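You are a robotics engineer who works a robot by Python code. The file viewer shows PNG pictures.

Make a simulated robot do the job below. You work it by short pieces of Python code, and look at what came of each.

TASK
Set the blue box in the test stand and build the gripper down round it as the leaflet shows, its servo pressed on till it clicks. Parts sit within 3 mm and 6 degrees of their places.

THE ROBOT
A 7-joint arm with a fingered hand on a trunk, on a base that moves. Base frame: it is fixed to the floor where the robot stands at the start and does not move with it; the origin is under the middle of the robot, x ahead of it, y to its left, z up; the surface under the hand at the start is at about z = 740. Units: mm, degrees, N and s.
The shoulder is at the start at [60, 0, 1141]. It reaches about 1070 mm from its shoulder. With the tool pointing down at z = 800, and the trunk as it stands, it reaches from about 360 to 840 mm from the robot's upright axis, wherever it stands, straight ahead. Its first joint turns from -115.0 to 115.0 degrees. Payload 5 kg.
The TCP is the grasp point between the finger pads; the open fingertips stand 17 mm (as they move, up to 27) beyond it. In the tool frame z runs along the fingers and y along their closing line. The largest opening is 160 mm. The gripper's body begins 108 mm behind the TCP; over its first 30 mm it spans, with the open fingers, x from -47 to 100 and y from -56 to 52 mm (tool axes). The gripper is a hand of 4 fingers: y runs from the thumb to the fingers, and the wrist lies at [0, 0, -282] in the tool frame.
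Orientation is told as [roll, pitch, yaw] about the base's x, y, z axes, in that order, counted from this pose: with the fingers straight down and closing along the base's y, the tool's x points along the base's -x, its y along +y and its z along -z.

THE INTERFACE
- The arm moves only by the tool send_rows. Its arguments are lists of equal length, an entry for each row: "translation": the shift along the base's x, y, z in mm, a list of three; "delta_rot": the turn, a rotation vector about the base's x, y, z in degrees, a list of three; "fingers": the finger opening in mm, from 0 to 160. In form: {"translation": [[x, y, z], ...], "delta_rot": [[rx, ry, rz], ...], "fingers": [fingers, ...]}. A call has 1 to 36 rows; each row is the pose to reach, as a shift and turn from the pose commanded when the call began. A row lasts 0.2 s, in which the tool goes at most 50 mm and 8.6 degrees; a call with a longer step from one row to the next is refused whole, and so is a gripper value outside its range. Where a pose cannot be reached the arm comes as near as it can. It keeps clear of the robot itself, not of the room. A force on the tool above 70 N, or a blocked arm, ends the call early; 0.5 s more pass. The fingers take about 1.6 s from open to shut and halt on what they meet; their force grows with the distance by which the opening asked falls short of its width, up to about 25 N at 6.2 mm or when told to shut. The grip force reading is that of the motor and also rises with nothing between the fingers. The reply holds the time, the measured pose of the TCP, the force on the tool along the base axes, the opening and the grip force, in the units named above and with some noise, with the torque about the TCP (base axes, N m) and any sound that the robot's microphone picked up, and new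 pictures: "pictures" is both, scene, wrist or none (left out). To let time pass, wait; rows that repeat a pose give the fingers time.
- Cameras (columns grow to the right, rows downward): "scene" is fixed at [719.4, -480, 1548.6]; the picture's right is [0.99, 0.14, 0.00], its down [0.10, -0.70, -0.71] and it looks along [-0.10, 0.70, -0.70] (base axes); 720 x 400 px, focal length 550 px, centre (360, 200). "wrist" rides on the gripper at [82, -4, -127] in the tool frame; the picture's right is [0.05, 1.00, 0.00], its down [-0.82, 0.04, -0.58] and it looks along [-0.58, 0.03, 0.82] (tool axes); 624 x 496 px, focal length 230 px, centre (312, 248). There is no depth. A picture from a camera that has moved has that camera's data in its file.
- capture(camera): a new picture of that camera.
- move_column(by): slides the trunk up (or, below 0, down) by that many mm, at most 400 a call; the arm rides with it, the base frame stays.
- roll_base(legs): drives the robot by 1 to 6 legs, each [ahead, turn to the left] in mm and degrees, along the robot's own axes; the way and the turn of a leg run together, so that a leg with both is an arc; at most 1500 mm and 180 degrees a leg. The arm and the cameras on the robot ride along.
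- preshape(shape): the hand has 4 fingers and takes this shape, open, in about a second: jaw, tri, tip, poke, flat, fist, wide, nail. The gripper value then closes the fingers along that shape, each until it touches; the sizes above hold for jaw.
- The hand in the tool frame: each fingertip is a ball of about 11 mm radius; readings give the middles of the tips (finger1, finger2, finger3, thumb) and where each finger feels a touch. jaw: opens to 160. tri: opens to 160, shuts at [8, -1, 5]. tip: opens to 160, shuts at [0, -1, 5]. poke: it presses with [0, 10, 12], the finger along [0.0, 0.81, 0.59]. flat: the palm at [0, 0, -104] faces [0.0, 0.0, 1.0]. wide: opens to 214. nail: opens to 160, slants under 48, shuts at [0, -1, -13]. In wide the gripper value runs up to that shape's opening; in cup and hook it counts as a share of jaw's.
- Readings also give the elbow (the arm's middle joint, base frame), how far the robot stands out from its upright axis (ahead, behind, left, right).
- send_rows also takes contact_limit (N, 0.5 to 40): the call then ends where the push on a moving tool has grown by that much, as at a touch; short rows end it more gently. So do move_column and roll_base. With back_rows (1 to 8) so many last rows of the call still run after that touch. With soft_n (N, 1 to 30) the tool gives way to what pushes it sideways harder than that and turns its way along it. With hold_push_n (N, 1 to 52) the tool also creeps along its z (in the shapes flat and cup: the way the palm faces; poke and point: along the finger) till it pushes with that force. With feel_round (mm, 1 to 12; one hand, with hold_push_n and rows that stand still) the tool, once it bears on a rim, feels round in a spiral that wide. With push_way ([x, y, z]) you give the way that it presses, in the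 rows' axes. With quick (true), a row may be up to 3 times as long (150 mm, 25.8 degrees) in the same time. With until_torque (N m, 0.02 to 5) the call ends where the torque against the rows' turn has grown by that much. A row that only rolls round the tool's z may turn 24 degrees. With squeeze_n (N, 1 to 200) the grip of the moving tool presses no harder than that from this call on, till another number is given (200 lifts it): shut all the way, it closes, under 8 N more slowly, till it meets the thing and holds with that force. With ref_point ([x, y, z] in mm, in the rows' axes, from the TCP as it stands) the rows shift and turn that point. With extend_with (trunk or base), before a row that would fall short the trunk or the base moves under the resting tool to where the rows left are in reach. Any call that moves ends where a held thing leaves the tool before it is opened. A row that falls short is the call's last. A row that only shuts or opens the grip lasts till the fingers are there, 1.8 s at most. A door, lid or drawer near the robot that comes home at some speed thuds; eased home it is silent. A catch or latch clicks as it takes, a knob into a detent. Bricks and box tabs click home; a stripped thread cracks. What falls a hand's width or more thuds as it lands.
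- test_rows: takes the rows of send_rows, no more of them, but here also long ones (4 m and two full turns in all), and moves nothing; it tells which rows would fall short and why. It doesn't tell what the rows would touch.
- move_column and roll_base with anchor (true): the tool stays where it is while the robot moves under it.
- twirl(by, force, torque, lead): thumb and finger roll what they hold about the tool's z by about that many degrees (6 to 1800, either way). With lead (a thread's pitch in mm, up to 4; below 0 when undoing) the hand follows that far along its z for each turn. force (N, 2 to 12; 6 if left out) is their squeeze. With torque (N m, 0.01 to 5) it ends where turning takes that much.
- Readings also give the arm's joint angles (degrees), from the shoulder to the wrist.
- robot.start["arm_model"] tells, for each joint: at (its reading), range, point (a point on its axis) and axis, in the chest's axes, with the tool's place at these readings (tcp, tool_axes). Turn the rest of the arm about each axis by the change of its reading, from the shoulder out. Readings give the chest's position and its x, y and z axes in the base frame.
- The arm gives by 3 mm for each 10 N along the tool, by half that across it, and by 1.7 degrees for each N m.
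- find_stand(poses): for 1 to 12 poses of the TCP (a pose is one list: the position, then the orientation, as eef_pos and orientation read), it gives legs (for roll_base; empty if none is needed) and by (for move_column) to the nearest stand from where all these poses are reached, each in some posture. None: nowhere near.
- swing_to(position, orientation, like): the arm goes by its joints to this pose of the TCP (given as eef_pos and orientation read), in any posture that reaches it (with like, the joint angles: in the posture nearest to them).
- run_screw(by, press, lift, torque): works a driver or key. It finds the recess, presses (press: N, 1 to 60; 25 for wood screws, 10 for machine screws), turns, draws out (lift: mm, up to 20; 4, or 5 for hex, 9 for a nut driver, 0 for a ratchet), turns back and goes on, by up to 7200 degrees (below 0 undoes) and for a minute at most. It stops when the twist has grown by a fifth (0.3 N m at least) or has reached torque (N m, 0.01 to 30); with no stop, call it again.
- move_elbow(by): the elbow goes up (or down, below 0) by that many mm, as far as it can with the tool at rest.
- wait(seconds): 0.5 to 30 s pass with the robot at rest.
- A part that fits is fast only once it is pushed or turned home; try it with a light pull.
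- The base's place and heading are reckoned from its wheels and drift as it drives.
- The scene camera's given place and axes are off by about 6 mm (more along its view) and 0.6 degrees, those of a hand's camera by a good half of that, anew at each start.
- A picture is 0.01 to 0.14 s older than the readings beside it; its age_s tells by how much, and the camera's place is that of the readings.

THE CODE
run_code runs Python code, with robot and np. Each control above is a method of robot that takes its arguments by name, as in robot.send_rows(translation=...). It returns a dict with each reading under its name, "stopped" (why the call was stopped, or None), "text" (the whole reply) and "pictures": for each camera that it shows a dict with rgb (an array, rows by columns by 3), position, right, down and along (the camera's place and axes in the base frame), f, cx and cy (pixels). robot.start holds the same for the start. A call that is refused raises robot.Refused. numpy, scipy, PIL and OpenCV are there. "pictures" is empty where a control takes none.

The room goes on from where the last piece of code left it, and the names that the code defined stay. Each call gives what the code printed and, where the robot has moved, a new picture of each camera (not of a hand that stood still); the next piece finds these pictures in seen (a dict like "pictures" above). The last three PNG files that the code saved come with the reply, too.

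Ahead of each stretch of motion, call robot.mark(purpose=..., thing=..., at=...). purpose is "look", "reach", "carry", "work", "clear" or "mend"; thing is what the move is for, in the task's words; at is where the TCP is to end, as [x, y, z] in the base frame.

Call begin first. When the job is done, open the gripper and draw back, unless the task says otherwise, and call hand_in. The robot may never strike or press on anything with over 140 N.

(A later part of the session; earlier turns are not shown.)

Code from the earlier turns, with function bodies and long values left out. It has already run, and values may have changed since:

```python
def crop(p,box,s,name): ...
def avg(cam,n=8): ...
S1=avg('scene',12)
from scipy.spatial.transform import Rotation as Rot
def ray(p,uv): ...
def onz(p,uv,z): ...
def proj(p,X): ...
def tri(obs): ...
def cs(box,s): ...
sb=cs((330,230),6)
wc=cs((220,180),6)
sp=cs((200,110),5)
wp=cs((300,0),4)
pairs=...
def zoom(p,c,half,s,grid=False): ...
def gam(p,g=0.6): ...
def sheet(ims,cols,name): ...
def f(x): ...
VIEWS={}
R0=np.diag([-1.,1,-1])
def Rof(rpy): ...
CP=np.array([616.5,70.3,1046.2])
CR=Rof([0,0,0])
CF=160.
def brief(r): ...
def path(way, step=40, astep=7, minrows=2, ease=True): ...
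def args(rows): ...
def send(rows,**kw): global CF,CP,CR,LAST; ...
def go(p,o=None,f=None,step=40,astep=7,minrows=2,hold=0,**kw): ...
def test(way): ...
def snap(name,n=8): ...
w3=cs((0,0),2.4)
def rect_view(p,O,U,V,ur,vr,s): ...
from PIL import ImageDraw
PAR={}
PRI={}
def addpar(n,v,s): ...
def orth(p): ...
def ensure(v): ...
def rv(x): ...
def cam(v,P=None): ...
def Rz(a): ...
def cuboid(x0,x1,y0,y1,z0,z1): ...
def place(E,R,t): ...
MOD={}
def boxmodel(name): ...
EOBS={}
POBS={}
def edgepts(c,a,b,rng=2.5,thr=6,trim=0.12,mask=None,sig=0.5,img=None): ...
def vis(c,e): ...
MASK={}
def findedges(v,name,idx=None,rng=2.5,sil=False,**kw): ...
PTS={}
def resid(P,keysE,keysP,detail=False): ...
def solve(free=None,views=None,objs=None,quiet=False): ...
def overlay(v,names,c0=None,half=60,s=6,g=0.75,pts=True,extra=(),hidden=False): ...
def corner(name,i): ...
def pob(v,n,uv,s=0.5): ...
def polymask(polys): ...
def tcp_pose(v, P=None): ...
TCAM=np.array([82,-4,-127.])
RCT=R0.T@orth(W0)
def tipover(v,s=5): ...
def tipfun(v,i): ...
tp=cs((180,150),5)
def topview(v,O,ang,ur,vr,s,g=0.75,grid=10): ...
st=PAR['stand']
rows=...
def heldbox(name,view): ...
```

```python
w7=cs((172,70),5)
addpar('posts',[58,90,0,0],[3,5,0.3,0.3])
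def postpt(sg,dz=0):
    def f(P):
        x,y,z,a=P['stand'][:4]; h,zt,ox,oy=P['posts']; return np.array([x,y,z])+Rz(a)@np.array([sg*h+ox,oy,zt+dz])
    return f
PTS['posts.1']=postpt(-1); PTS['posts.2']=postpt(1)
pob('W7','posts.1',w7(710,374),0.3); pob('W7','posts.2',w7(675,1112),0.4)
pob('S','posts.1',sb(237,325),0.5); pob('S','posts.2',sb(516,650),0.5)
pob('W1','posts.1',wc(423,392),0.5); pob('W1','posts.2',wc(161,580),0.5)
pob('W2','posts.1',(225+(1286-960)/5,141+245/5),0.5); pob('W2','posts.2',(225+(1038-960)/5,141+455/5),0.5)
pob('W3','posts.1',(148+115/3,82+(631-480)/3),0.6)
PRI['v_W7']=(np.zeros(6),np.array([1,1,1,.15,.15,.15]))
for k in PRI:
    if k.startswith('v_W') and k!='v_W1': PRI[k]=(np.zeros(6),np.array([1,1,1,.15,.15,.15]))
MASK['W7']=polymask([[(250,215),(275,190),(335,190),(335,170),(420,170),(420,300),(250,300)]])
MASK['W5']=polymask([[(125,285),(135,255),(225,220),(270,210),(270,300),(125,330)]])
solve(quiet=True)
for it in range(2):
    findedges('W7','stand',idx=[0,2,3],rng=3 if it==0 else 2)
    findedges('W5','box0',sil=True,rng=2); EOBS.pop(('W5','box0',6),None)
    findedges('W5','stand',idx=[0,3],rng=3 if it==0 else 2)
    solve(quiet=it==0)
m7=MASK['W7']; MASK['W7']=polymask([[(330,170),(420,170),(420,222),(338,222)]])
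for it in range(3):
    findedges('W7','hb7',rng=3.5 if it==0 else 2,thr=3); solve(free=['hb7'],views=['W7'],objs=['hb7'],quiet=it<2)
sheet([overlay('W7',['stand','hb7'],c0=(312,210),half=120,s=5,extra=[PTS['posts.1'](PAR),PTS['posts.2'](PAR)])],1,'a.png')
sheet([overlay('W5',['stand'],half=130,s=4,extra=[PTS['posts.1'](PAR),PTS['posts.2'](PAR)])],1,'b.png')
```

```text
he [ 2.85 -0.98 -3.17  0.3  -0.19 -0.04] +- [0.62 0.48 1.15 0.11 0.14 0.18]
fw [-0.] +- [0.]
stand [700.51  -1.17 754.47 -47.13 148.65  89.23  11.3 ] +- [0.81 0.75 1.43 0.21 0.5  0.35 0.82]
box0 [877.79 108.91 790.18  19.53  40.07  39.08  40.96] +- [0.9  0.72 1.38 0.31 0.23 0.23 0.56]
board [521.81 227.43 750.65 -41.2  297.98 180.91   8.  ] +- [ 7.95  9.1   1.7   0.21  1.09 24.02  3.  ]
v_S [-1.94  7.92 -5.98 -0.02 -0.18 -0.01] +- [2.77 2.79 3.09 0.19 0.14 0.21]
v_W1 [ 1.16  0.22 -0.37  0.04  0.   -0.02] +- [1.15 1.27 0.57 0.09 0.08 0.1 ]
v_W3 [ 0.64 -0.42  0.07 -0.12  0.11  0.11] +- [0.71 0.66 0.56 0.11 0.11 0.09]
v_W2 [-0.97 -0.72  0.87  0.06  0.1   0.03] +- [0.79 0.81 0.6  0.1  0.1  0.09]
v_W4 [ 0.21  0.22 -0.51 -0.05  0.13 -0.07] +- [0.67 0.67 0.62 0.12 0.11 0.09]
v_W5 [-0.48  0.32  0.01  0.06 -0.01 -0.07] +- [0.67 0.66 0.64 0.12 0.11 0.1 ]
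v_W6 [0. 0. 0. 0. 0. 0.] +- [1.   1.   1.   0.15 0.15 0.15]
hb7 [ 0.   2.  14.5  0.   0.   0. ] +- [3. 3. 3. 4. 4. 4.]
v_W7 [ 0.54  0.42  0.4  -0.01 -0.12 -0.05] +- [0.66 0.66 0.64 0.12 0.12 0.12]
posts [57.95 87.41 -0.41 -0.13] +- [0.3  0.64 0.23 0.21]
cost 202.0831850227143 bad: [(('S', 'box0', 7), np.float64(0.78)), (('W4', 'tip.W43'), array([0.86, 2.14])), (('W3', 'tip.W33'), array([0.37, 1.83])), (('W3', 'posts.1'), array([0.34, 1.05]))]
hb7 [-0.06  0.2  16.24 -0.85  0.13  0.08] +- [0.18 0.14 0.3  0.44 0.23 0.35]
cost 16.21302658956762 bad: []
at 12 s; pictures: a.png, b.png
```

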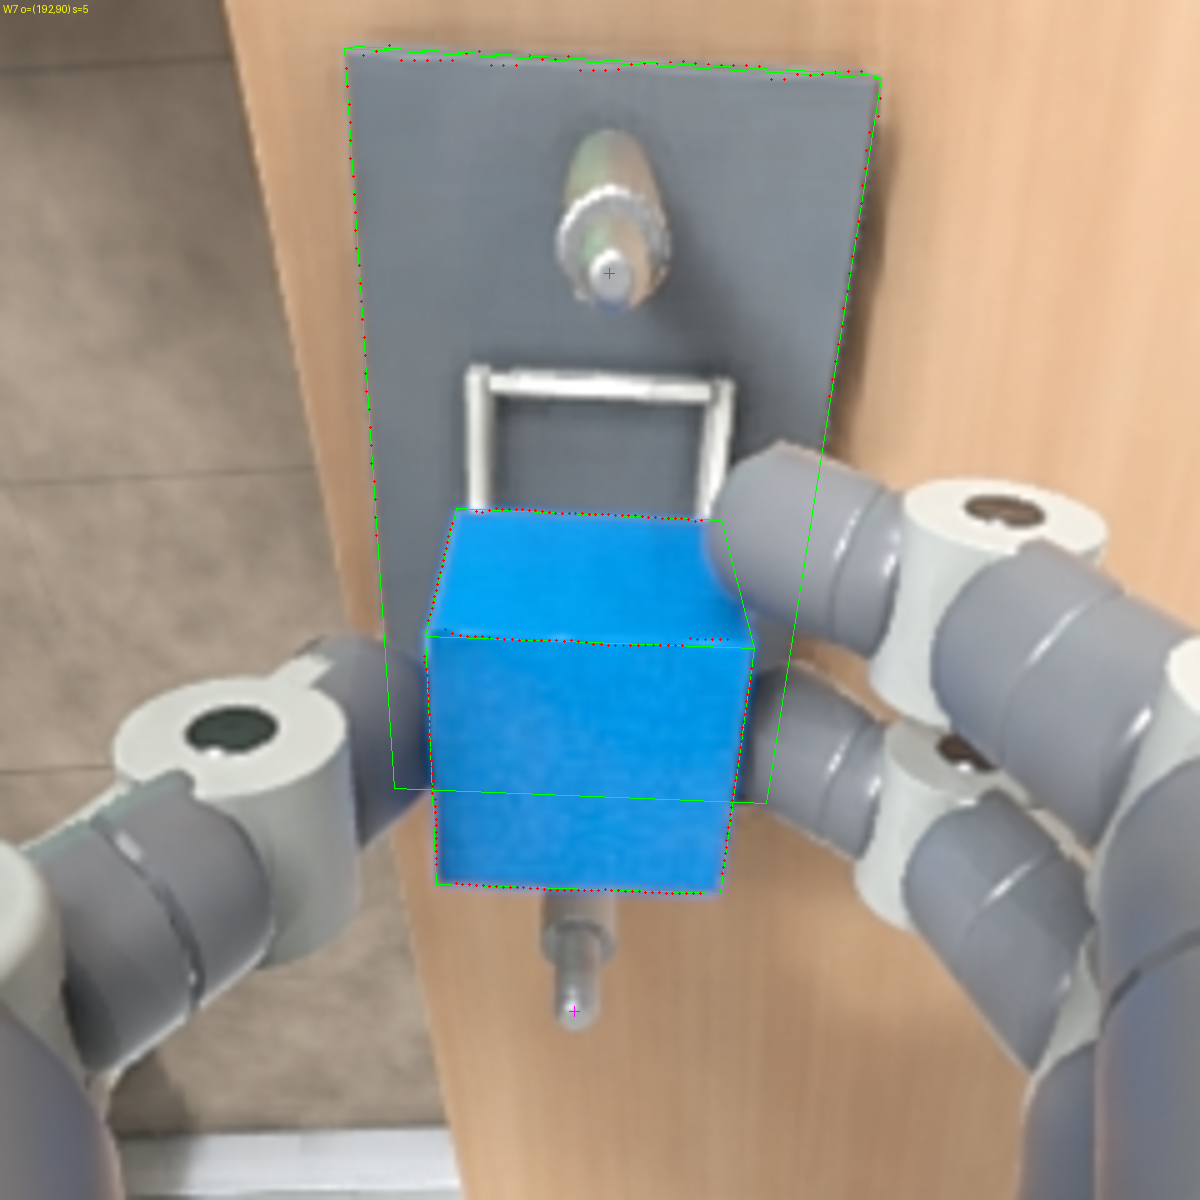

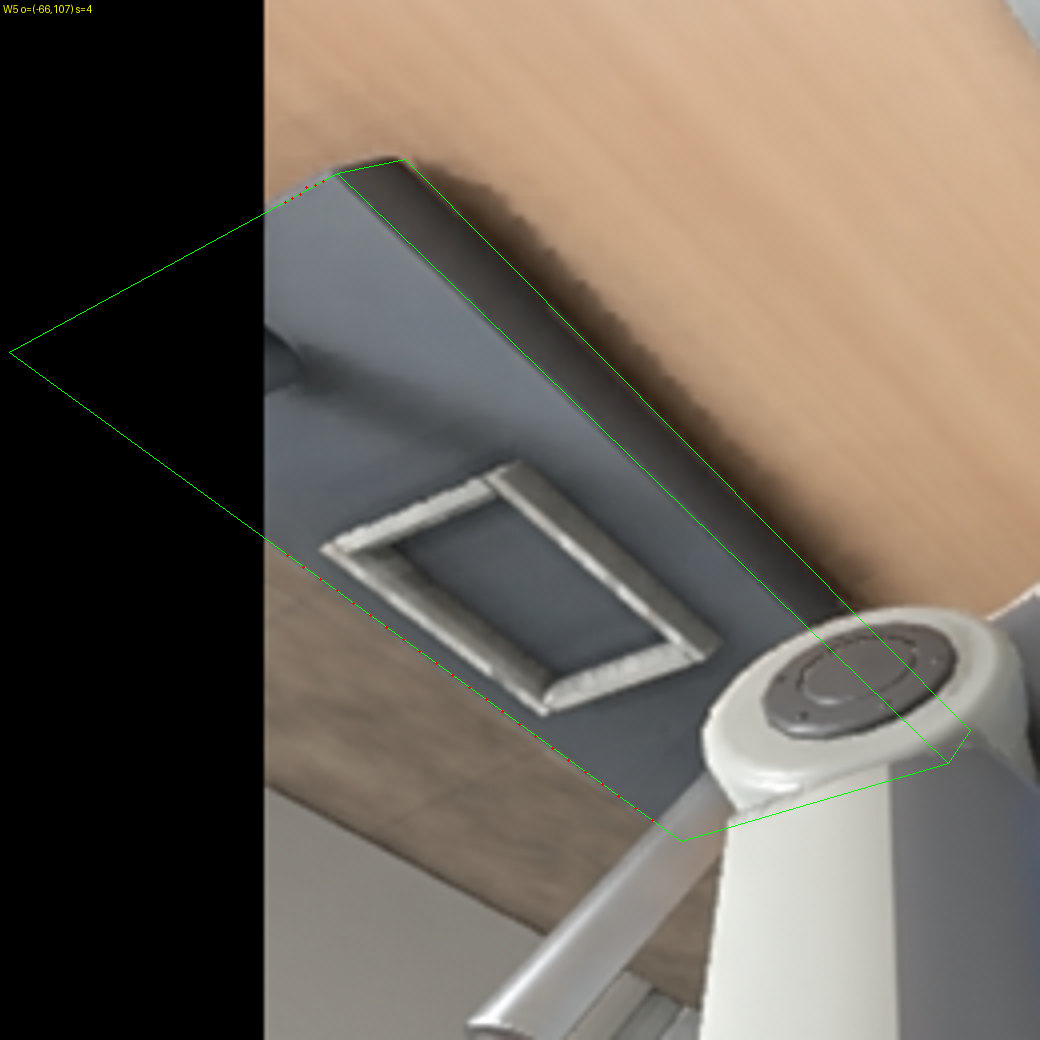

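```python
def stand_frame(P=None):
    P=P or PAR; x,y,z,a=P['stand'][:4]; return Rz(a), np.array([x,y,z])+Rz(a)@np.array([P['posts'][2],P['posts'][3],0])
Rt,t=tcp_pose('W7'); Rs,ts=stand_frame()
bc=t+Rt@PAR['hb7'][:3]; Rb=Rt@R0@rv(PAR['hb7'][3:])
print('tcp',t,'box',bc,Rot.from_matrix(Rb).as_euler('xyz',degrees=True),'in stand',Rs.T@(bc-ts))
d=ts-bc; tgt=CP+np.array([d[0],d[1],d[2]+20.3]); print(tgt)
r=go(tgt+[0,0,12],-47.2,step=18)
W8=snap('W8')
MASK['W8']=polymask([[(240,215),(275,190),(335,190),(335,170),(420,170),(420,300),(240,300)]])
ensure('W8'); PRI['v_W8']=(np.zeros(6),np.array([1,1,1,.15,.15,.15]))
for it in range(2):
    findedges('W8','stand',idx=[0,2,3],rng=3 if it==0 else 2); solve(free=['v_W8'],views=['W8'],quiet=it==0)
addpar('hb8',PAR['hb7'],[3,3,3,4,4,4]); heldbox('hb8','W8')
MASK['W8']=polymask([[(330,170),(420,170),(420,222),(338,222)]])
for it in range(2):
    findedges('W8','hb8',rng=2,thr=3); solve(free=['hb8'],views=['W8'],objs=['hb8'],quiet=it<1)
Rt,t=tcp_pose('W8'); bc=t+Rt@PAR['hb8'][:3]; print('in stand',Rs.T@(bc-ts))
def nestm(P):
    Rs,ts=stand_frame(P); return place(cuboid(-25,25,-25,25,0,6),Rs,ts)
MOD['nest']=nestm
sheet([overlay('W8',['stand','hb8','nest'],c0=(312,210),half=120,s=5,extra=[PTS['posts.1'](PAR),PTS['posts.2'](PAR)])],1,'a.png')
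```

```text
tcp [699.94  -2.07 850.67] box [700.08  -1.95 834.43] [ -0.89   0.3  -47.27] in stand [ 0.69 -0.71 79.96]
[700.25  -0.91 790.34]
t 13.8 stop: None | eef [701.8, -0.2, 800.0] [0.1, 0.1, -47.2] | cmd [700.25  -0.91 802.34] [  0.    0.  -47.2] | F [0.2, -0.1, -0.6] M [-0.03, 0.01, -0.03] | w 34.4 g 4.2
    fingertips: [[30.0, 26.4, 6.4], [-0.1, 30.4, 6.6], [-29.2, 120.8, -11.3], [0.4, -30.4, 4.1]]
    touch: [-, [0.0, 20.9, 7.7], -, [0.0, -18.6, 4.5]]
    joint angles: [-0.6, 43.5, -0.9, 104.1, -8.3, 37.6, -53.5]
    joints allow a turn about the tool's z of: [300.0, -150.0]
W8 cam->tcp [700.76  -0.83 800.96] eef [701.8, -0.2, 800.0] cmd [700.25  -0.91 802.34]
v_W8 [-0.17  0.66  1.74  0.02 -0.01 -0.06] +- [0.44 0.44 0.34 0.13 0.13 0.12]
cost 16.771059729653455 bad: []
hb8 [ 0.42 -0.34 15.69 -2.44 -0.6   0.18] +- [0.19 0.17 0.33 0.54 0.26 0.36]
cost 35.876530065730535 bad: []
in stand [-0.63  0.36 32.58]
at 14 s; pictures: scene, wrist, a.png
```

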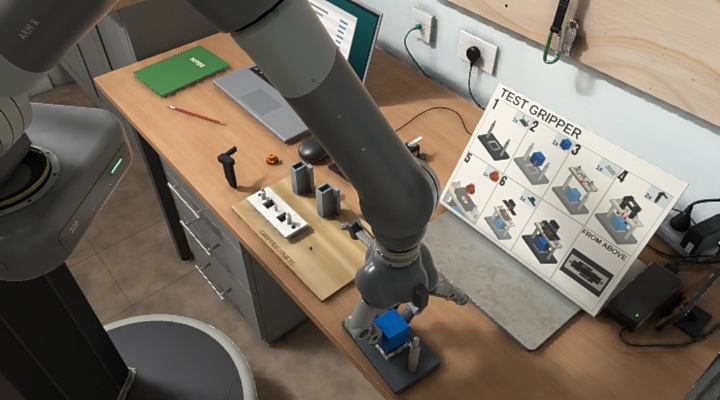

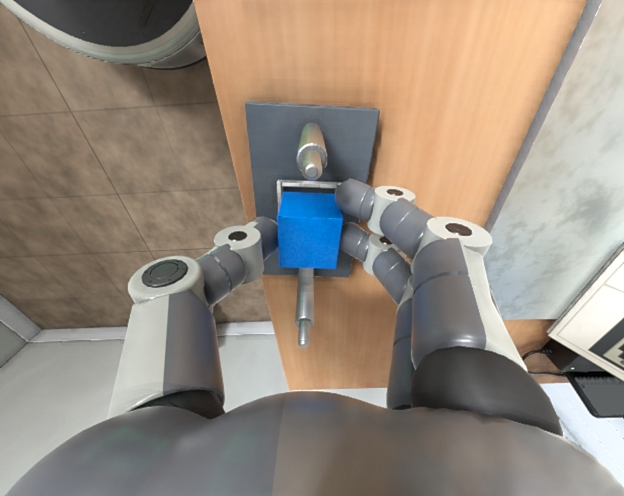

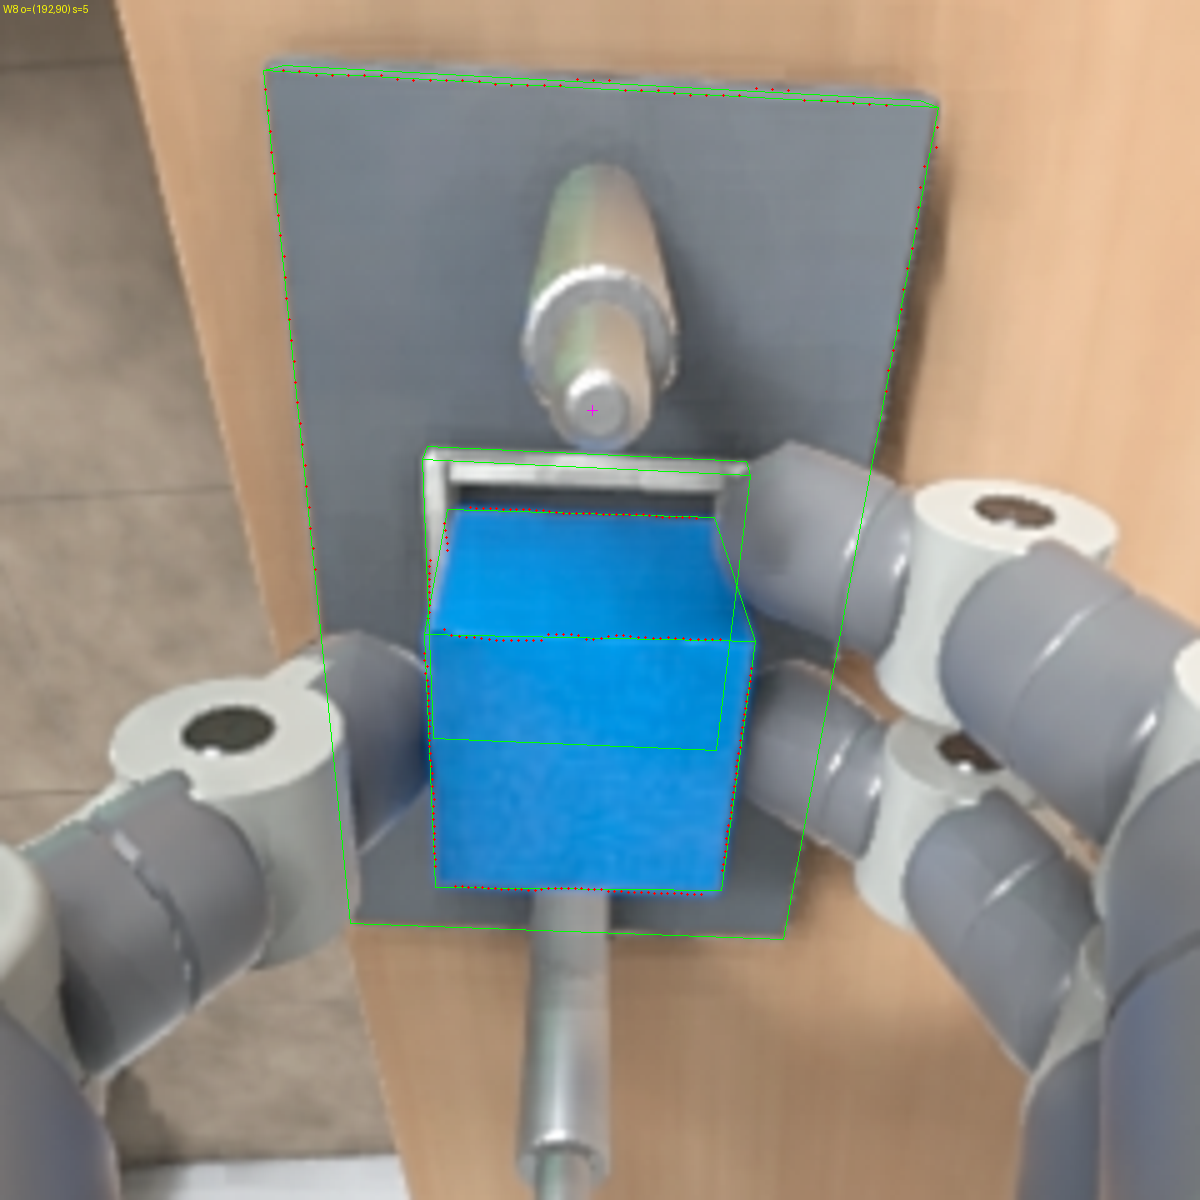

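```python
p0=CP+Rs@np.array([0.3,-0.1,0])
rows=[(p0+[0,0,-z],CR,CF) for z in (4,7.5,10,11.5,13,14.5)]
r=send(rows,contact_limit=3)
W9=snap('W9')
sheet([overlay('W9',['nest'],c0=(312,220),half=70,s=7),overlay('S_W9',['nest'],half=35,s=14)],2,'a.png')
```

```text
t 15.5 stop: None | eef [701.4, -1.1, 789.8] [0.1, 0.0, -47.2] | cmd [700.38  -1.2  787.84] [  0.    0.  -47.2] | F [-1.3, -0.5, 2.0] M [0.06, -0.02, 0.0] | w 34.0 g 3.7
    fingertips: [[29.9, 24.7, 5.4], [-0.1, 30.4, 6.6], [-30.4, 103.3, 0.3], [0.4, -30.4, 4.1]]
    touch: [-, [-0.4, 19.9, 7.5], -, [0.4, -19.0, 4.9]]
    joint angles: [-0.5, 44.9, -0.8, 103.8, -8.0, 36.2, -53.2]
    joints allow a turn about the tool's z of: [290.0, -150.0]
W9 cam->tcp [700.41  -2.6  788.71] eef [701.4, -1.1, 789.8] cmd [700.38  -1.2  787.84]
at 16 s; pictures: scene, wrist, a.png
```

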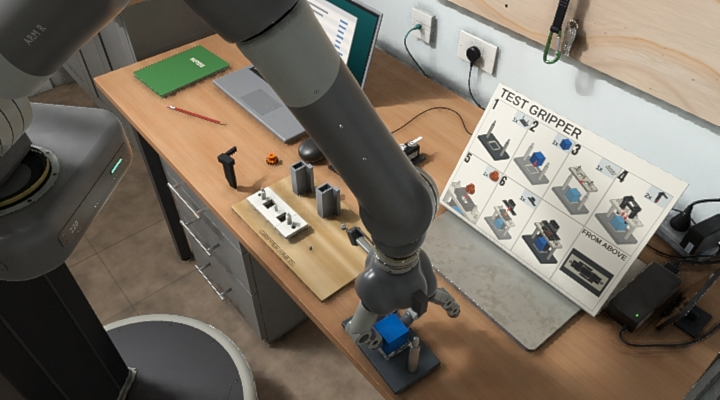

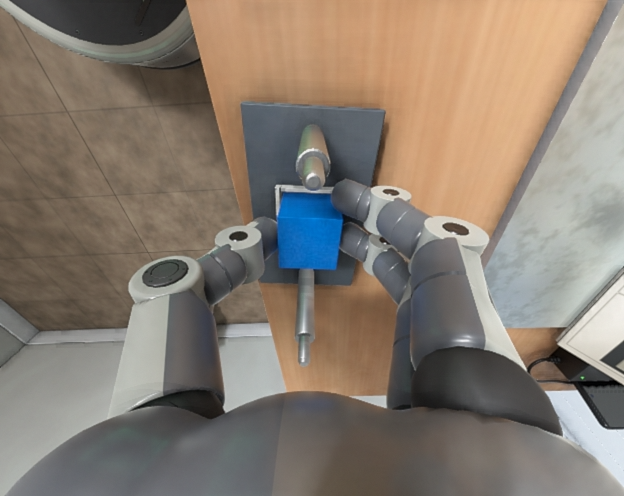

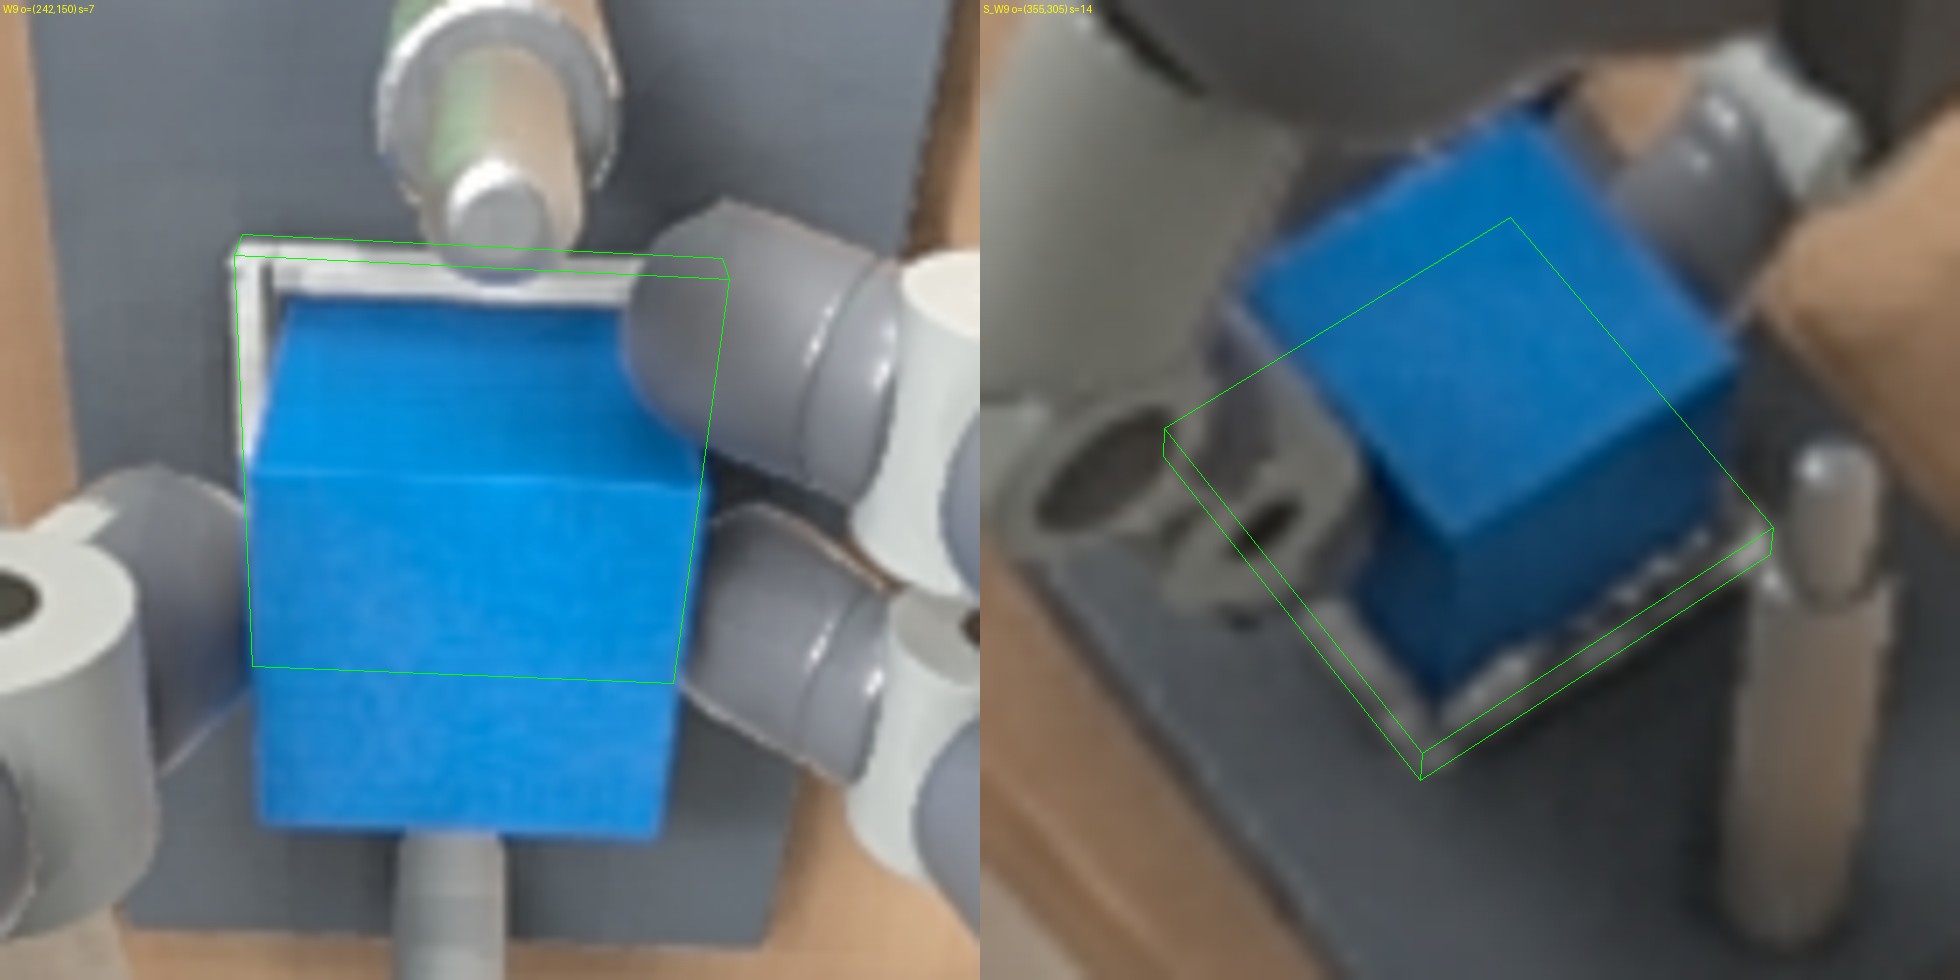

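```python
robot.mark(purpose="clear",thing="blue box",at=[700,-1,880])
p0=CP.copy()
rows=[(p0+[0,0,1],CR,48.),(p0+[0,0,1.5],CR,56.),(p0+[0,0,4],CR,58.),(p0+[0,0,20],CR,60.),(p0+[0,0,48],CR,62.),(p0+[0,0,76],CR,64.),(p0+[0,0,92],CR,64.)]
r=send(rows)
W10=snap('W10')
def setprior(v):
    p=VIEWS[v]; ensure(v)
    Rt=p['Rm']@RCT.T; tc=p['position']-Rt@TCAM
    w=0.6 if p['last']['stopped'] is None and np.linalg.norm(p['last']['contact_force'])<2.5 and p.get('free',True) else 0
    m=w*(p['CP']-tc)+(1-w)*0.4*(np.array(p['last']['eef_pos'])-tc)
    PRI['v_'+v]=(np.r_[m,0,0,0],np.array([.6,.6,.6,.12,.12,.12])); PAR['v_'+v]=PRI['v_'+v][0].copy()
for v in('W3','W4','W5','W6','W7','W8','W9','W10'): setprior(v)
def toolpt(v,uv,x):
    c=cam(v); Rt,t=tcp_pose(v); o,d=ray(c,uv); o=Rt.T@(o-t); d=Rt.T@d; return o+d*(x-o[0])/d[0]
for nm,uv,x in [('f1 dip',(1010,468),41),('f1 pip',(1160,563),42),('f1 pip outer',(1247,595),42),('f1 dip outer',(1060,480),41),('f2 dip',(968,582),11),('th ip',(519,566),12),('th ip outer',(460,580),12),('th mp',(345,668),14),('th mp outer',(248,700),14)]:
    print(nm,toolpt('W4',w3(*uv),x))
addpar('plate0',[452,240,772,-41.2,138,50,8],[20,20,20,10,20,20,2]); boxmodel('plate0')
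for i in range(8): PTS[f'plate0.{i}']=corner('plate0',i)
for n,a in [('plate0.1','plate c1'),('plate0.2','plate c2')]: pob('S',n,pairs[a][0],1); pob('W1',n,pairs[a][1],1)
pob('W1','plate0.3',wp(716,342),1); pob('W1','plate0.0',wp(652,212),1); pob('W2','plate0.1',w3(955,120),1); pob('W2','plate0.2',w3(1000,197),1)
solve(quiet=True); print(PAR['plate0'])
VIEWS['S0']=S1; S1['rgb_old']=S1['rgb']
pl=PAR['plate0']
sheet([topview(v,pl[:3],pl[3],(-100,100),(-40,110),5) for v in('S_W3','W1','W2')],2,'a.png')
sheet([overlay('W10',['nest'],c0=(312,180),half=70,s=7),overlay('S_W10',['nest'],half=35,s=14)],2,'b.png')
```

```text
t 17.9 stop: None | eef [700.9, 0.4, 879.7] [0.2, -0.1, -47.2] | cmd [700.38  -1.2  879.84] [  0.    0.  -47.2] | F [-0.6, -0.4, 0.8] M [0.0, -0.05, 0.0] | w 62.8 g 0.1
    fingertips: [[30.0, 42.5, 6.0], [0.6, 42.0, 6.3], [-30.2, 125.5, -14.9], [-0.4, -44.3, 3.7]]
    joint angles: [-0.6, 34.8, -0.9, 104.7, -11.3, 46.8, -55.8]
    joints allow a turn about the tool's z of: [320.0, -150.0]
W10 cam->tcp [702.52  -1.01 879.76] eef [700.9, 0.4, 879.7] cmd [700.38  -1.2  879.84]
f1 dip [ 41.    58.14 -13.15]
f1 pip [ 42.    66.09 -53.95]
f1 pip outer [ 42.    74.02 -62.24]
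f1 dip outer [ 41.    66.75 -18.69]
f2 dip [ 11.    57.09 -13.51]
th ip [ 12.   -53.19 -16.77]
th ip outer [ 12.   -64.18 -23.74]
th mp [ 14.   -70.3  -55.85]
th mp outer [ 14.   -81.12 -64.27]
[450.62 244.69 767.76 -41.67 135.54  50.88   8.  ]
at 18 s; pictures: scene, wrist, a.png, b.png
```

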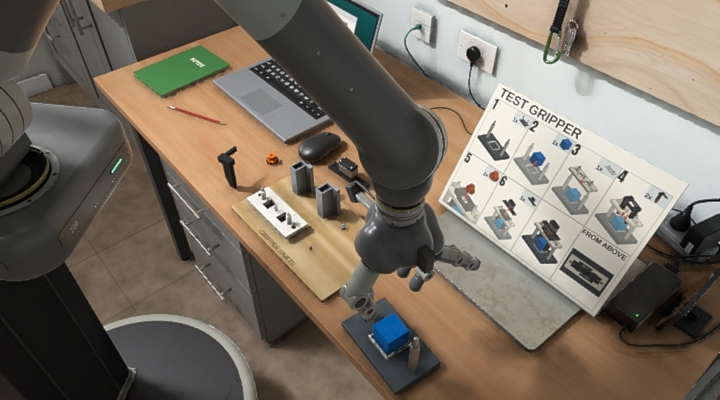

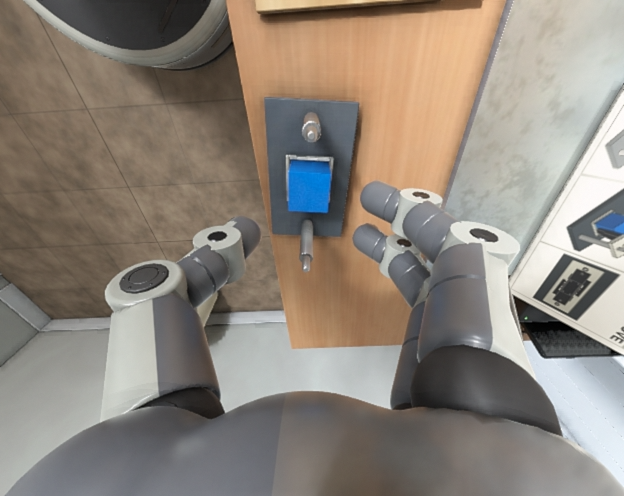

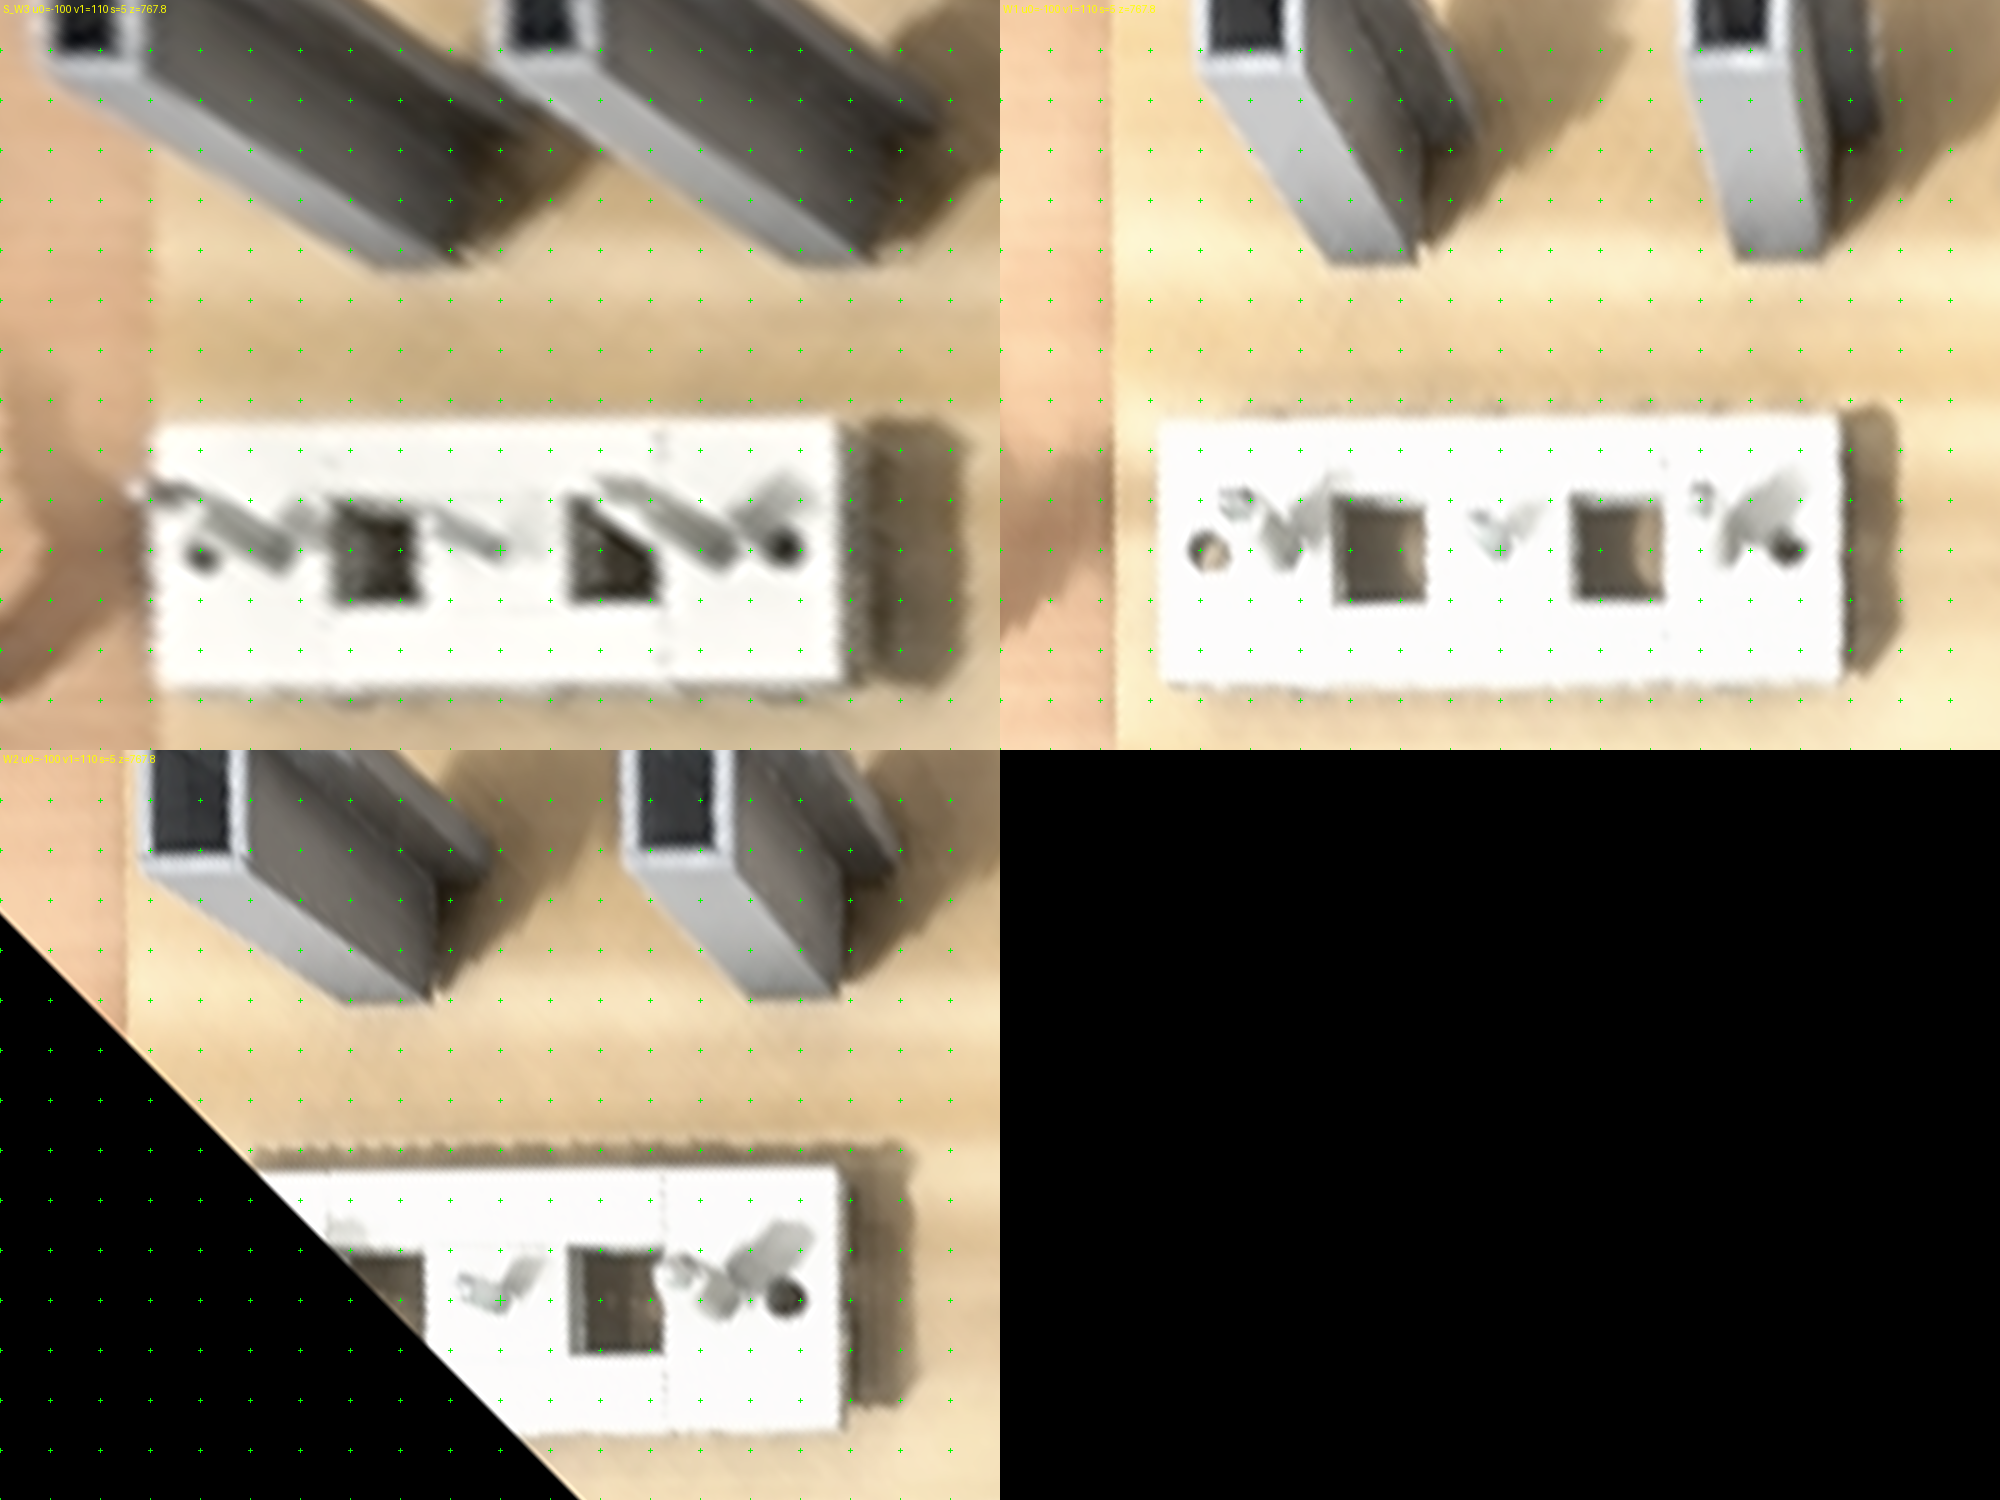

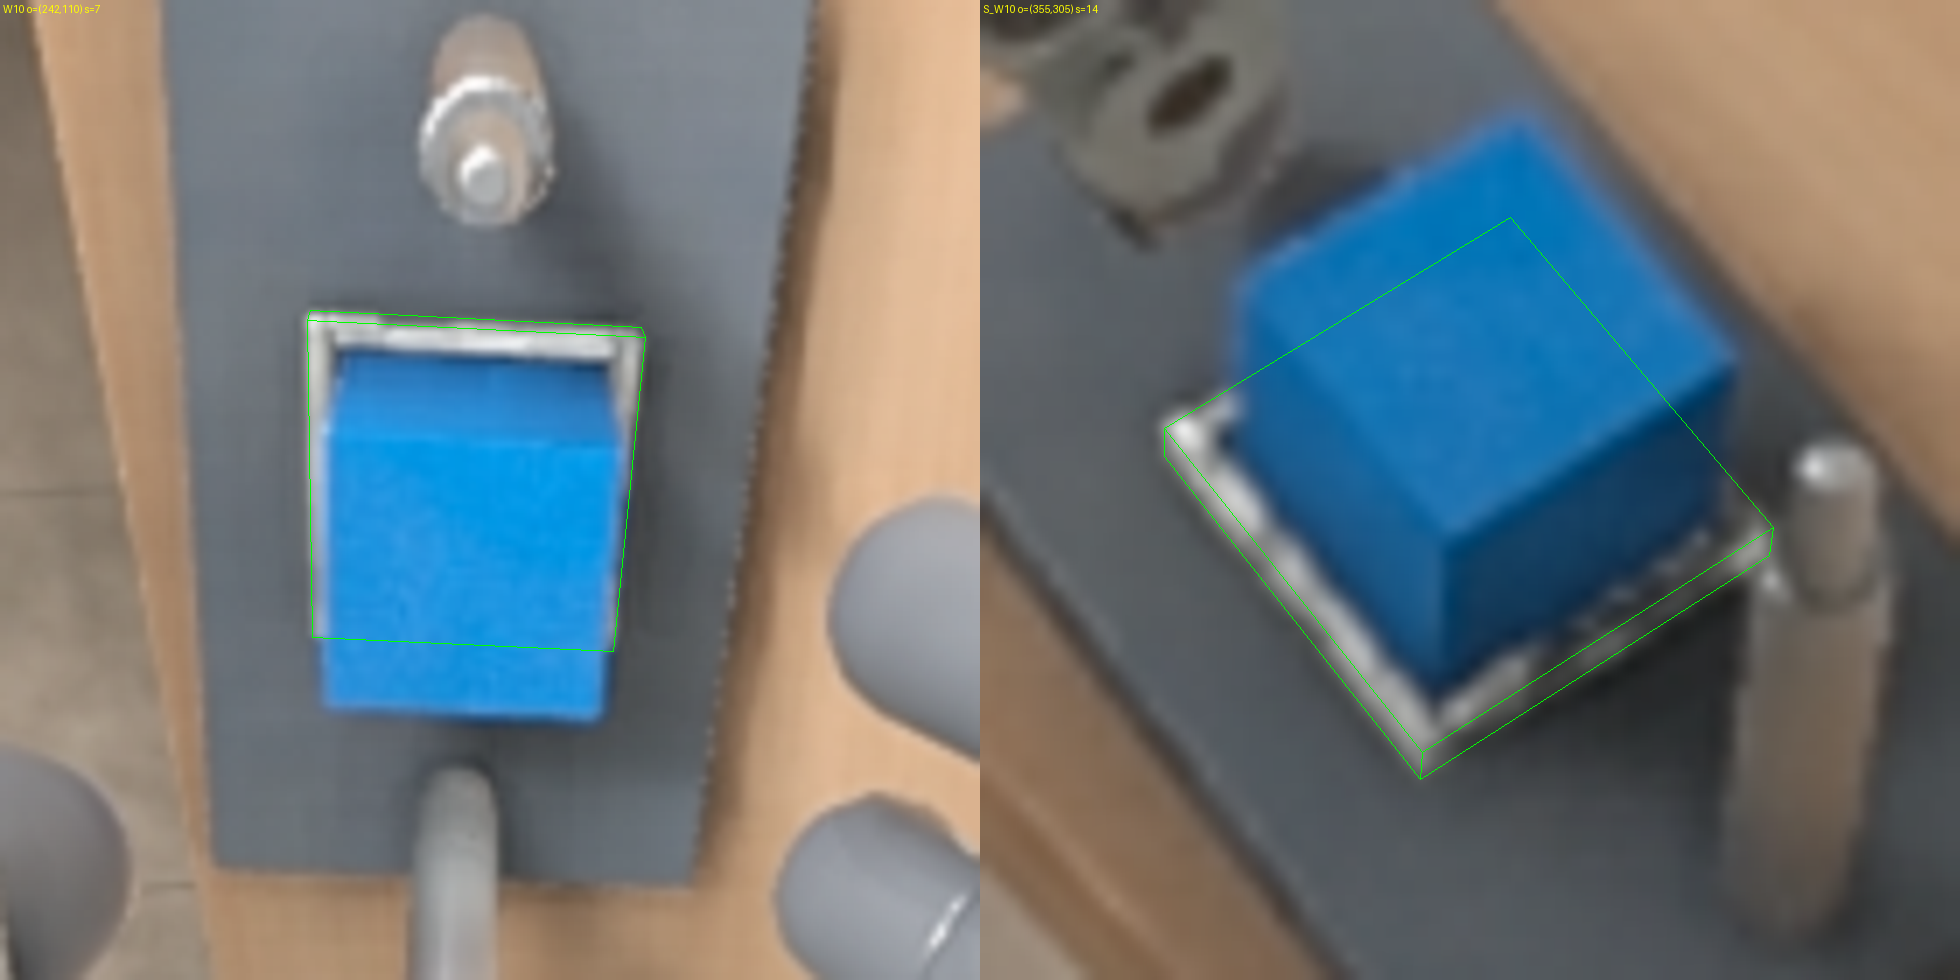

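```python
Rp=Rz(pl[3])
for nm,a,b in [('h1',sp(492,276),w3(1279,112)),('h2',sp(620,390),w3(1112,258))]:
    X,e=tri([(cam('S'),a),(cam('W2'),b)]); print(nm,X,e,Rp.T@(X-pl[:3]))
robot.mark(purpose="reach",thing="white plate",at=[453,243,769])
r=robot.preshape(shape='jaw'); CF=160.; print(r['eef_pos'])
rows=path([([640,60,905],-90,120),([520,185,910],-180,85),([453,242.5,870],-221.7,76)],step=40,astep=7.6)
print(len(rows)); print(robot.test_rows(**args(rows))['text'])
```

```text
h1 [480.08 321.89 823.23] [array([-0.27,  0.09]), array([0.  , 0.57])] [-29.32  77.25  55.48]
h2 [542.76 268.22 820.58] [array([ 0.1 , -0.05]), array([-0.05, -0.17])] [53.19 78.84 52.82]
[700.0, -0.2, 877.9]
25
every row is in reach
fingertips at the last pose, as now bent (base frame): [[418.0, 158.0, 863.0], [395.0, 177.0, 863.0], [370.0, 194.0, 864.0], [514.0, 311.0, 865.0]]
at 19 s; pictures: scene, wrist
```

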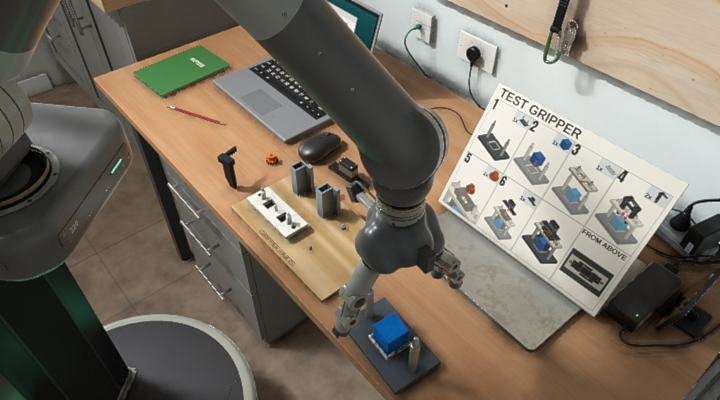

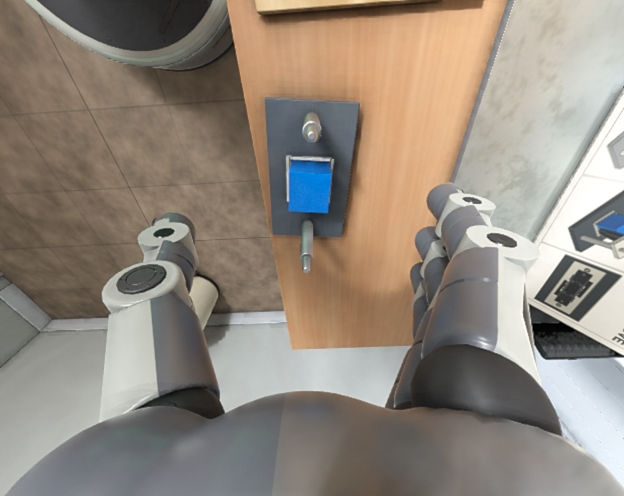

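```python
rows=path([([640,60,905],-90,120),([520,185,910],-180,85),([454.3,241.4,865],-221.7,72)],step=40,astep=7.6)
r=send(rows)
W11=snap('W11'); setprior('W11')
crop(W11,(0,0,624,496),2.4,'a.png')
sheet([overlay('W11',['plate0'],half=110,s=6,g=1.2)],1,'b.png')
```

```text
t 24.3 stop: None | eef [454.5, 241.1, 865.2] [0.1, 0.3, 138.2] | cmd [454.3 241.4 865. ] [  0.    0.  138.3] | F [-0.3, -0.2, -1.1] M [0.03, 0.01, -0.04] | w 71.9 g 0.1
    fingertips: [[30.5, 47.4, 5.7], [-0.5, 46.9, 6.7], [-30.6, 47.4, 6.5], [0.0, -48.2, 4.0]]
    joint angles: [-74.7, 26.5, -38.4, 133.6, 25.2, 34.1, 132.1]
    joints allow a turn about the tool's z of: [90.0, -360.0]
W11 cam->tcp [455.85 242.56 866.68] eef [454.5, 241.1, 865.2] cmd [454.3 241.4 865. ]
at 24 s; pictures: scene, wrist, a.png, b.png
```

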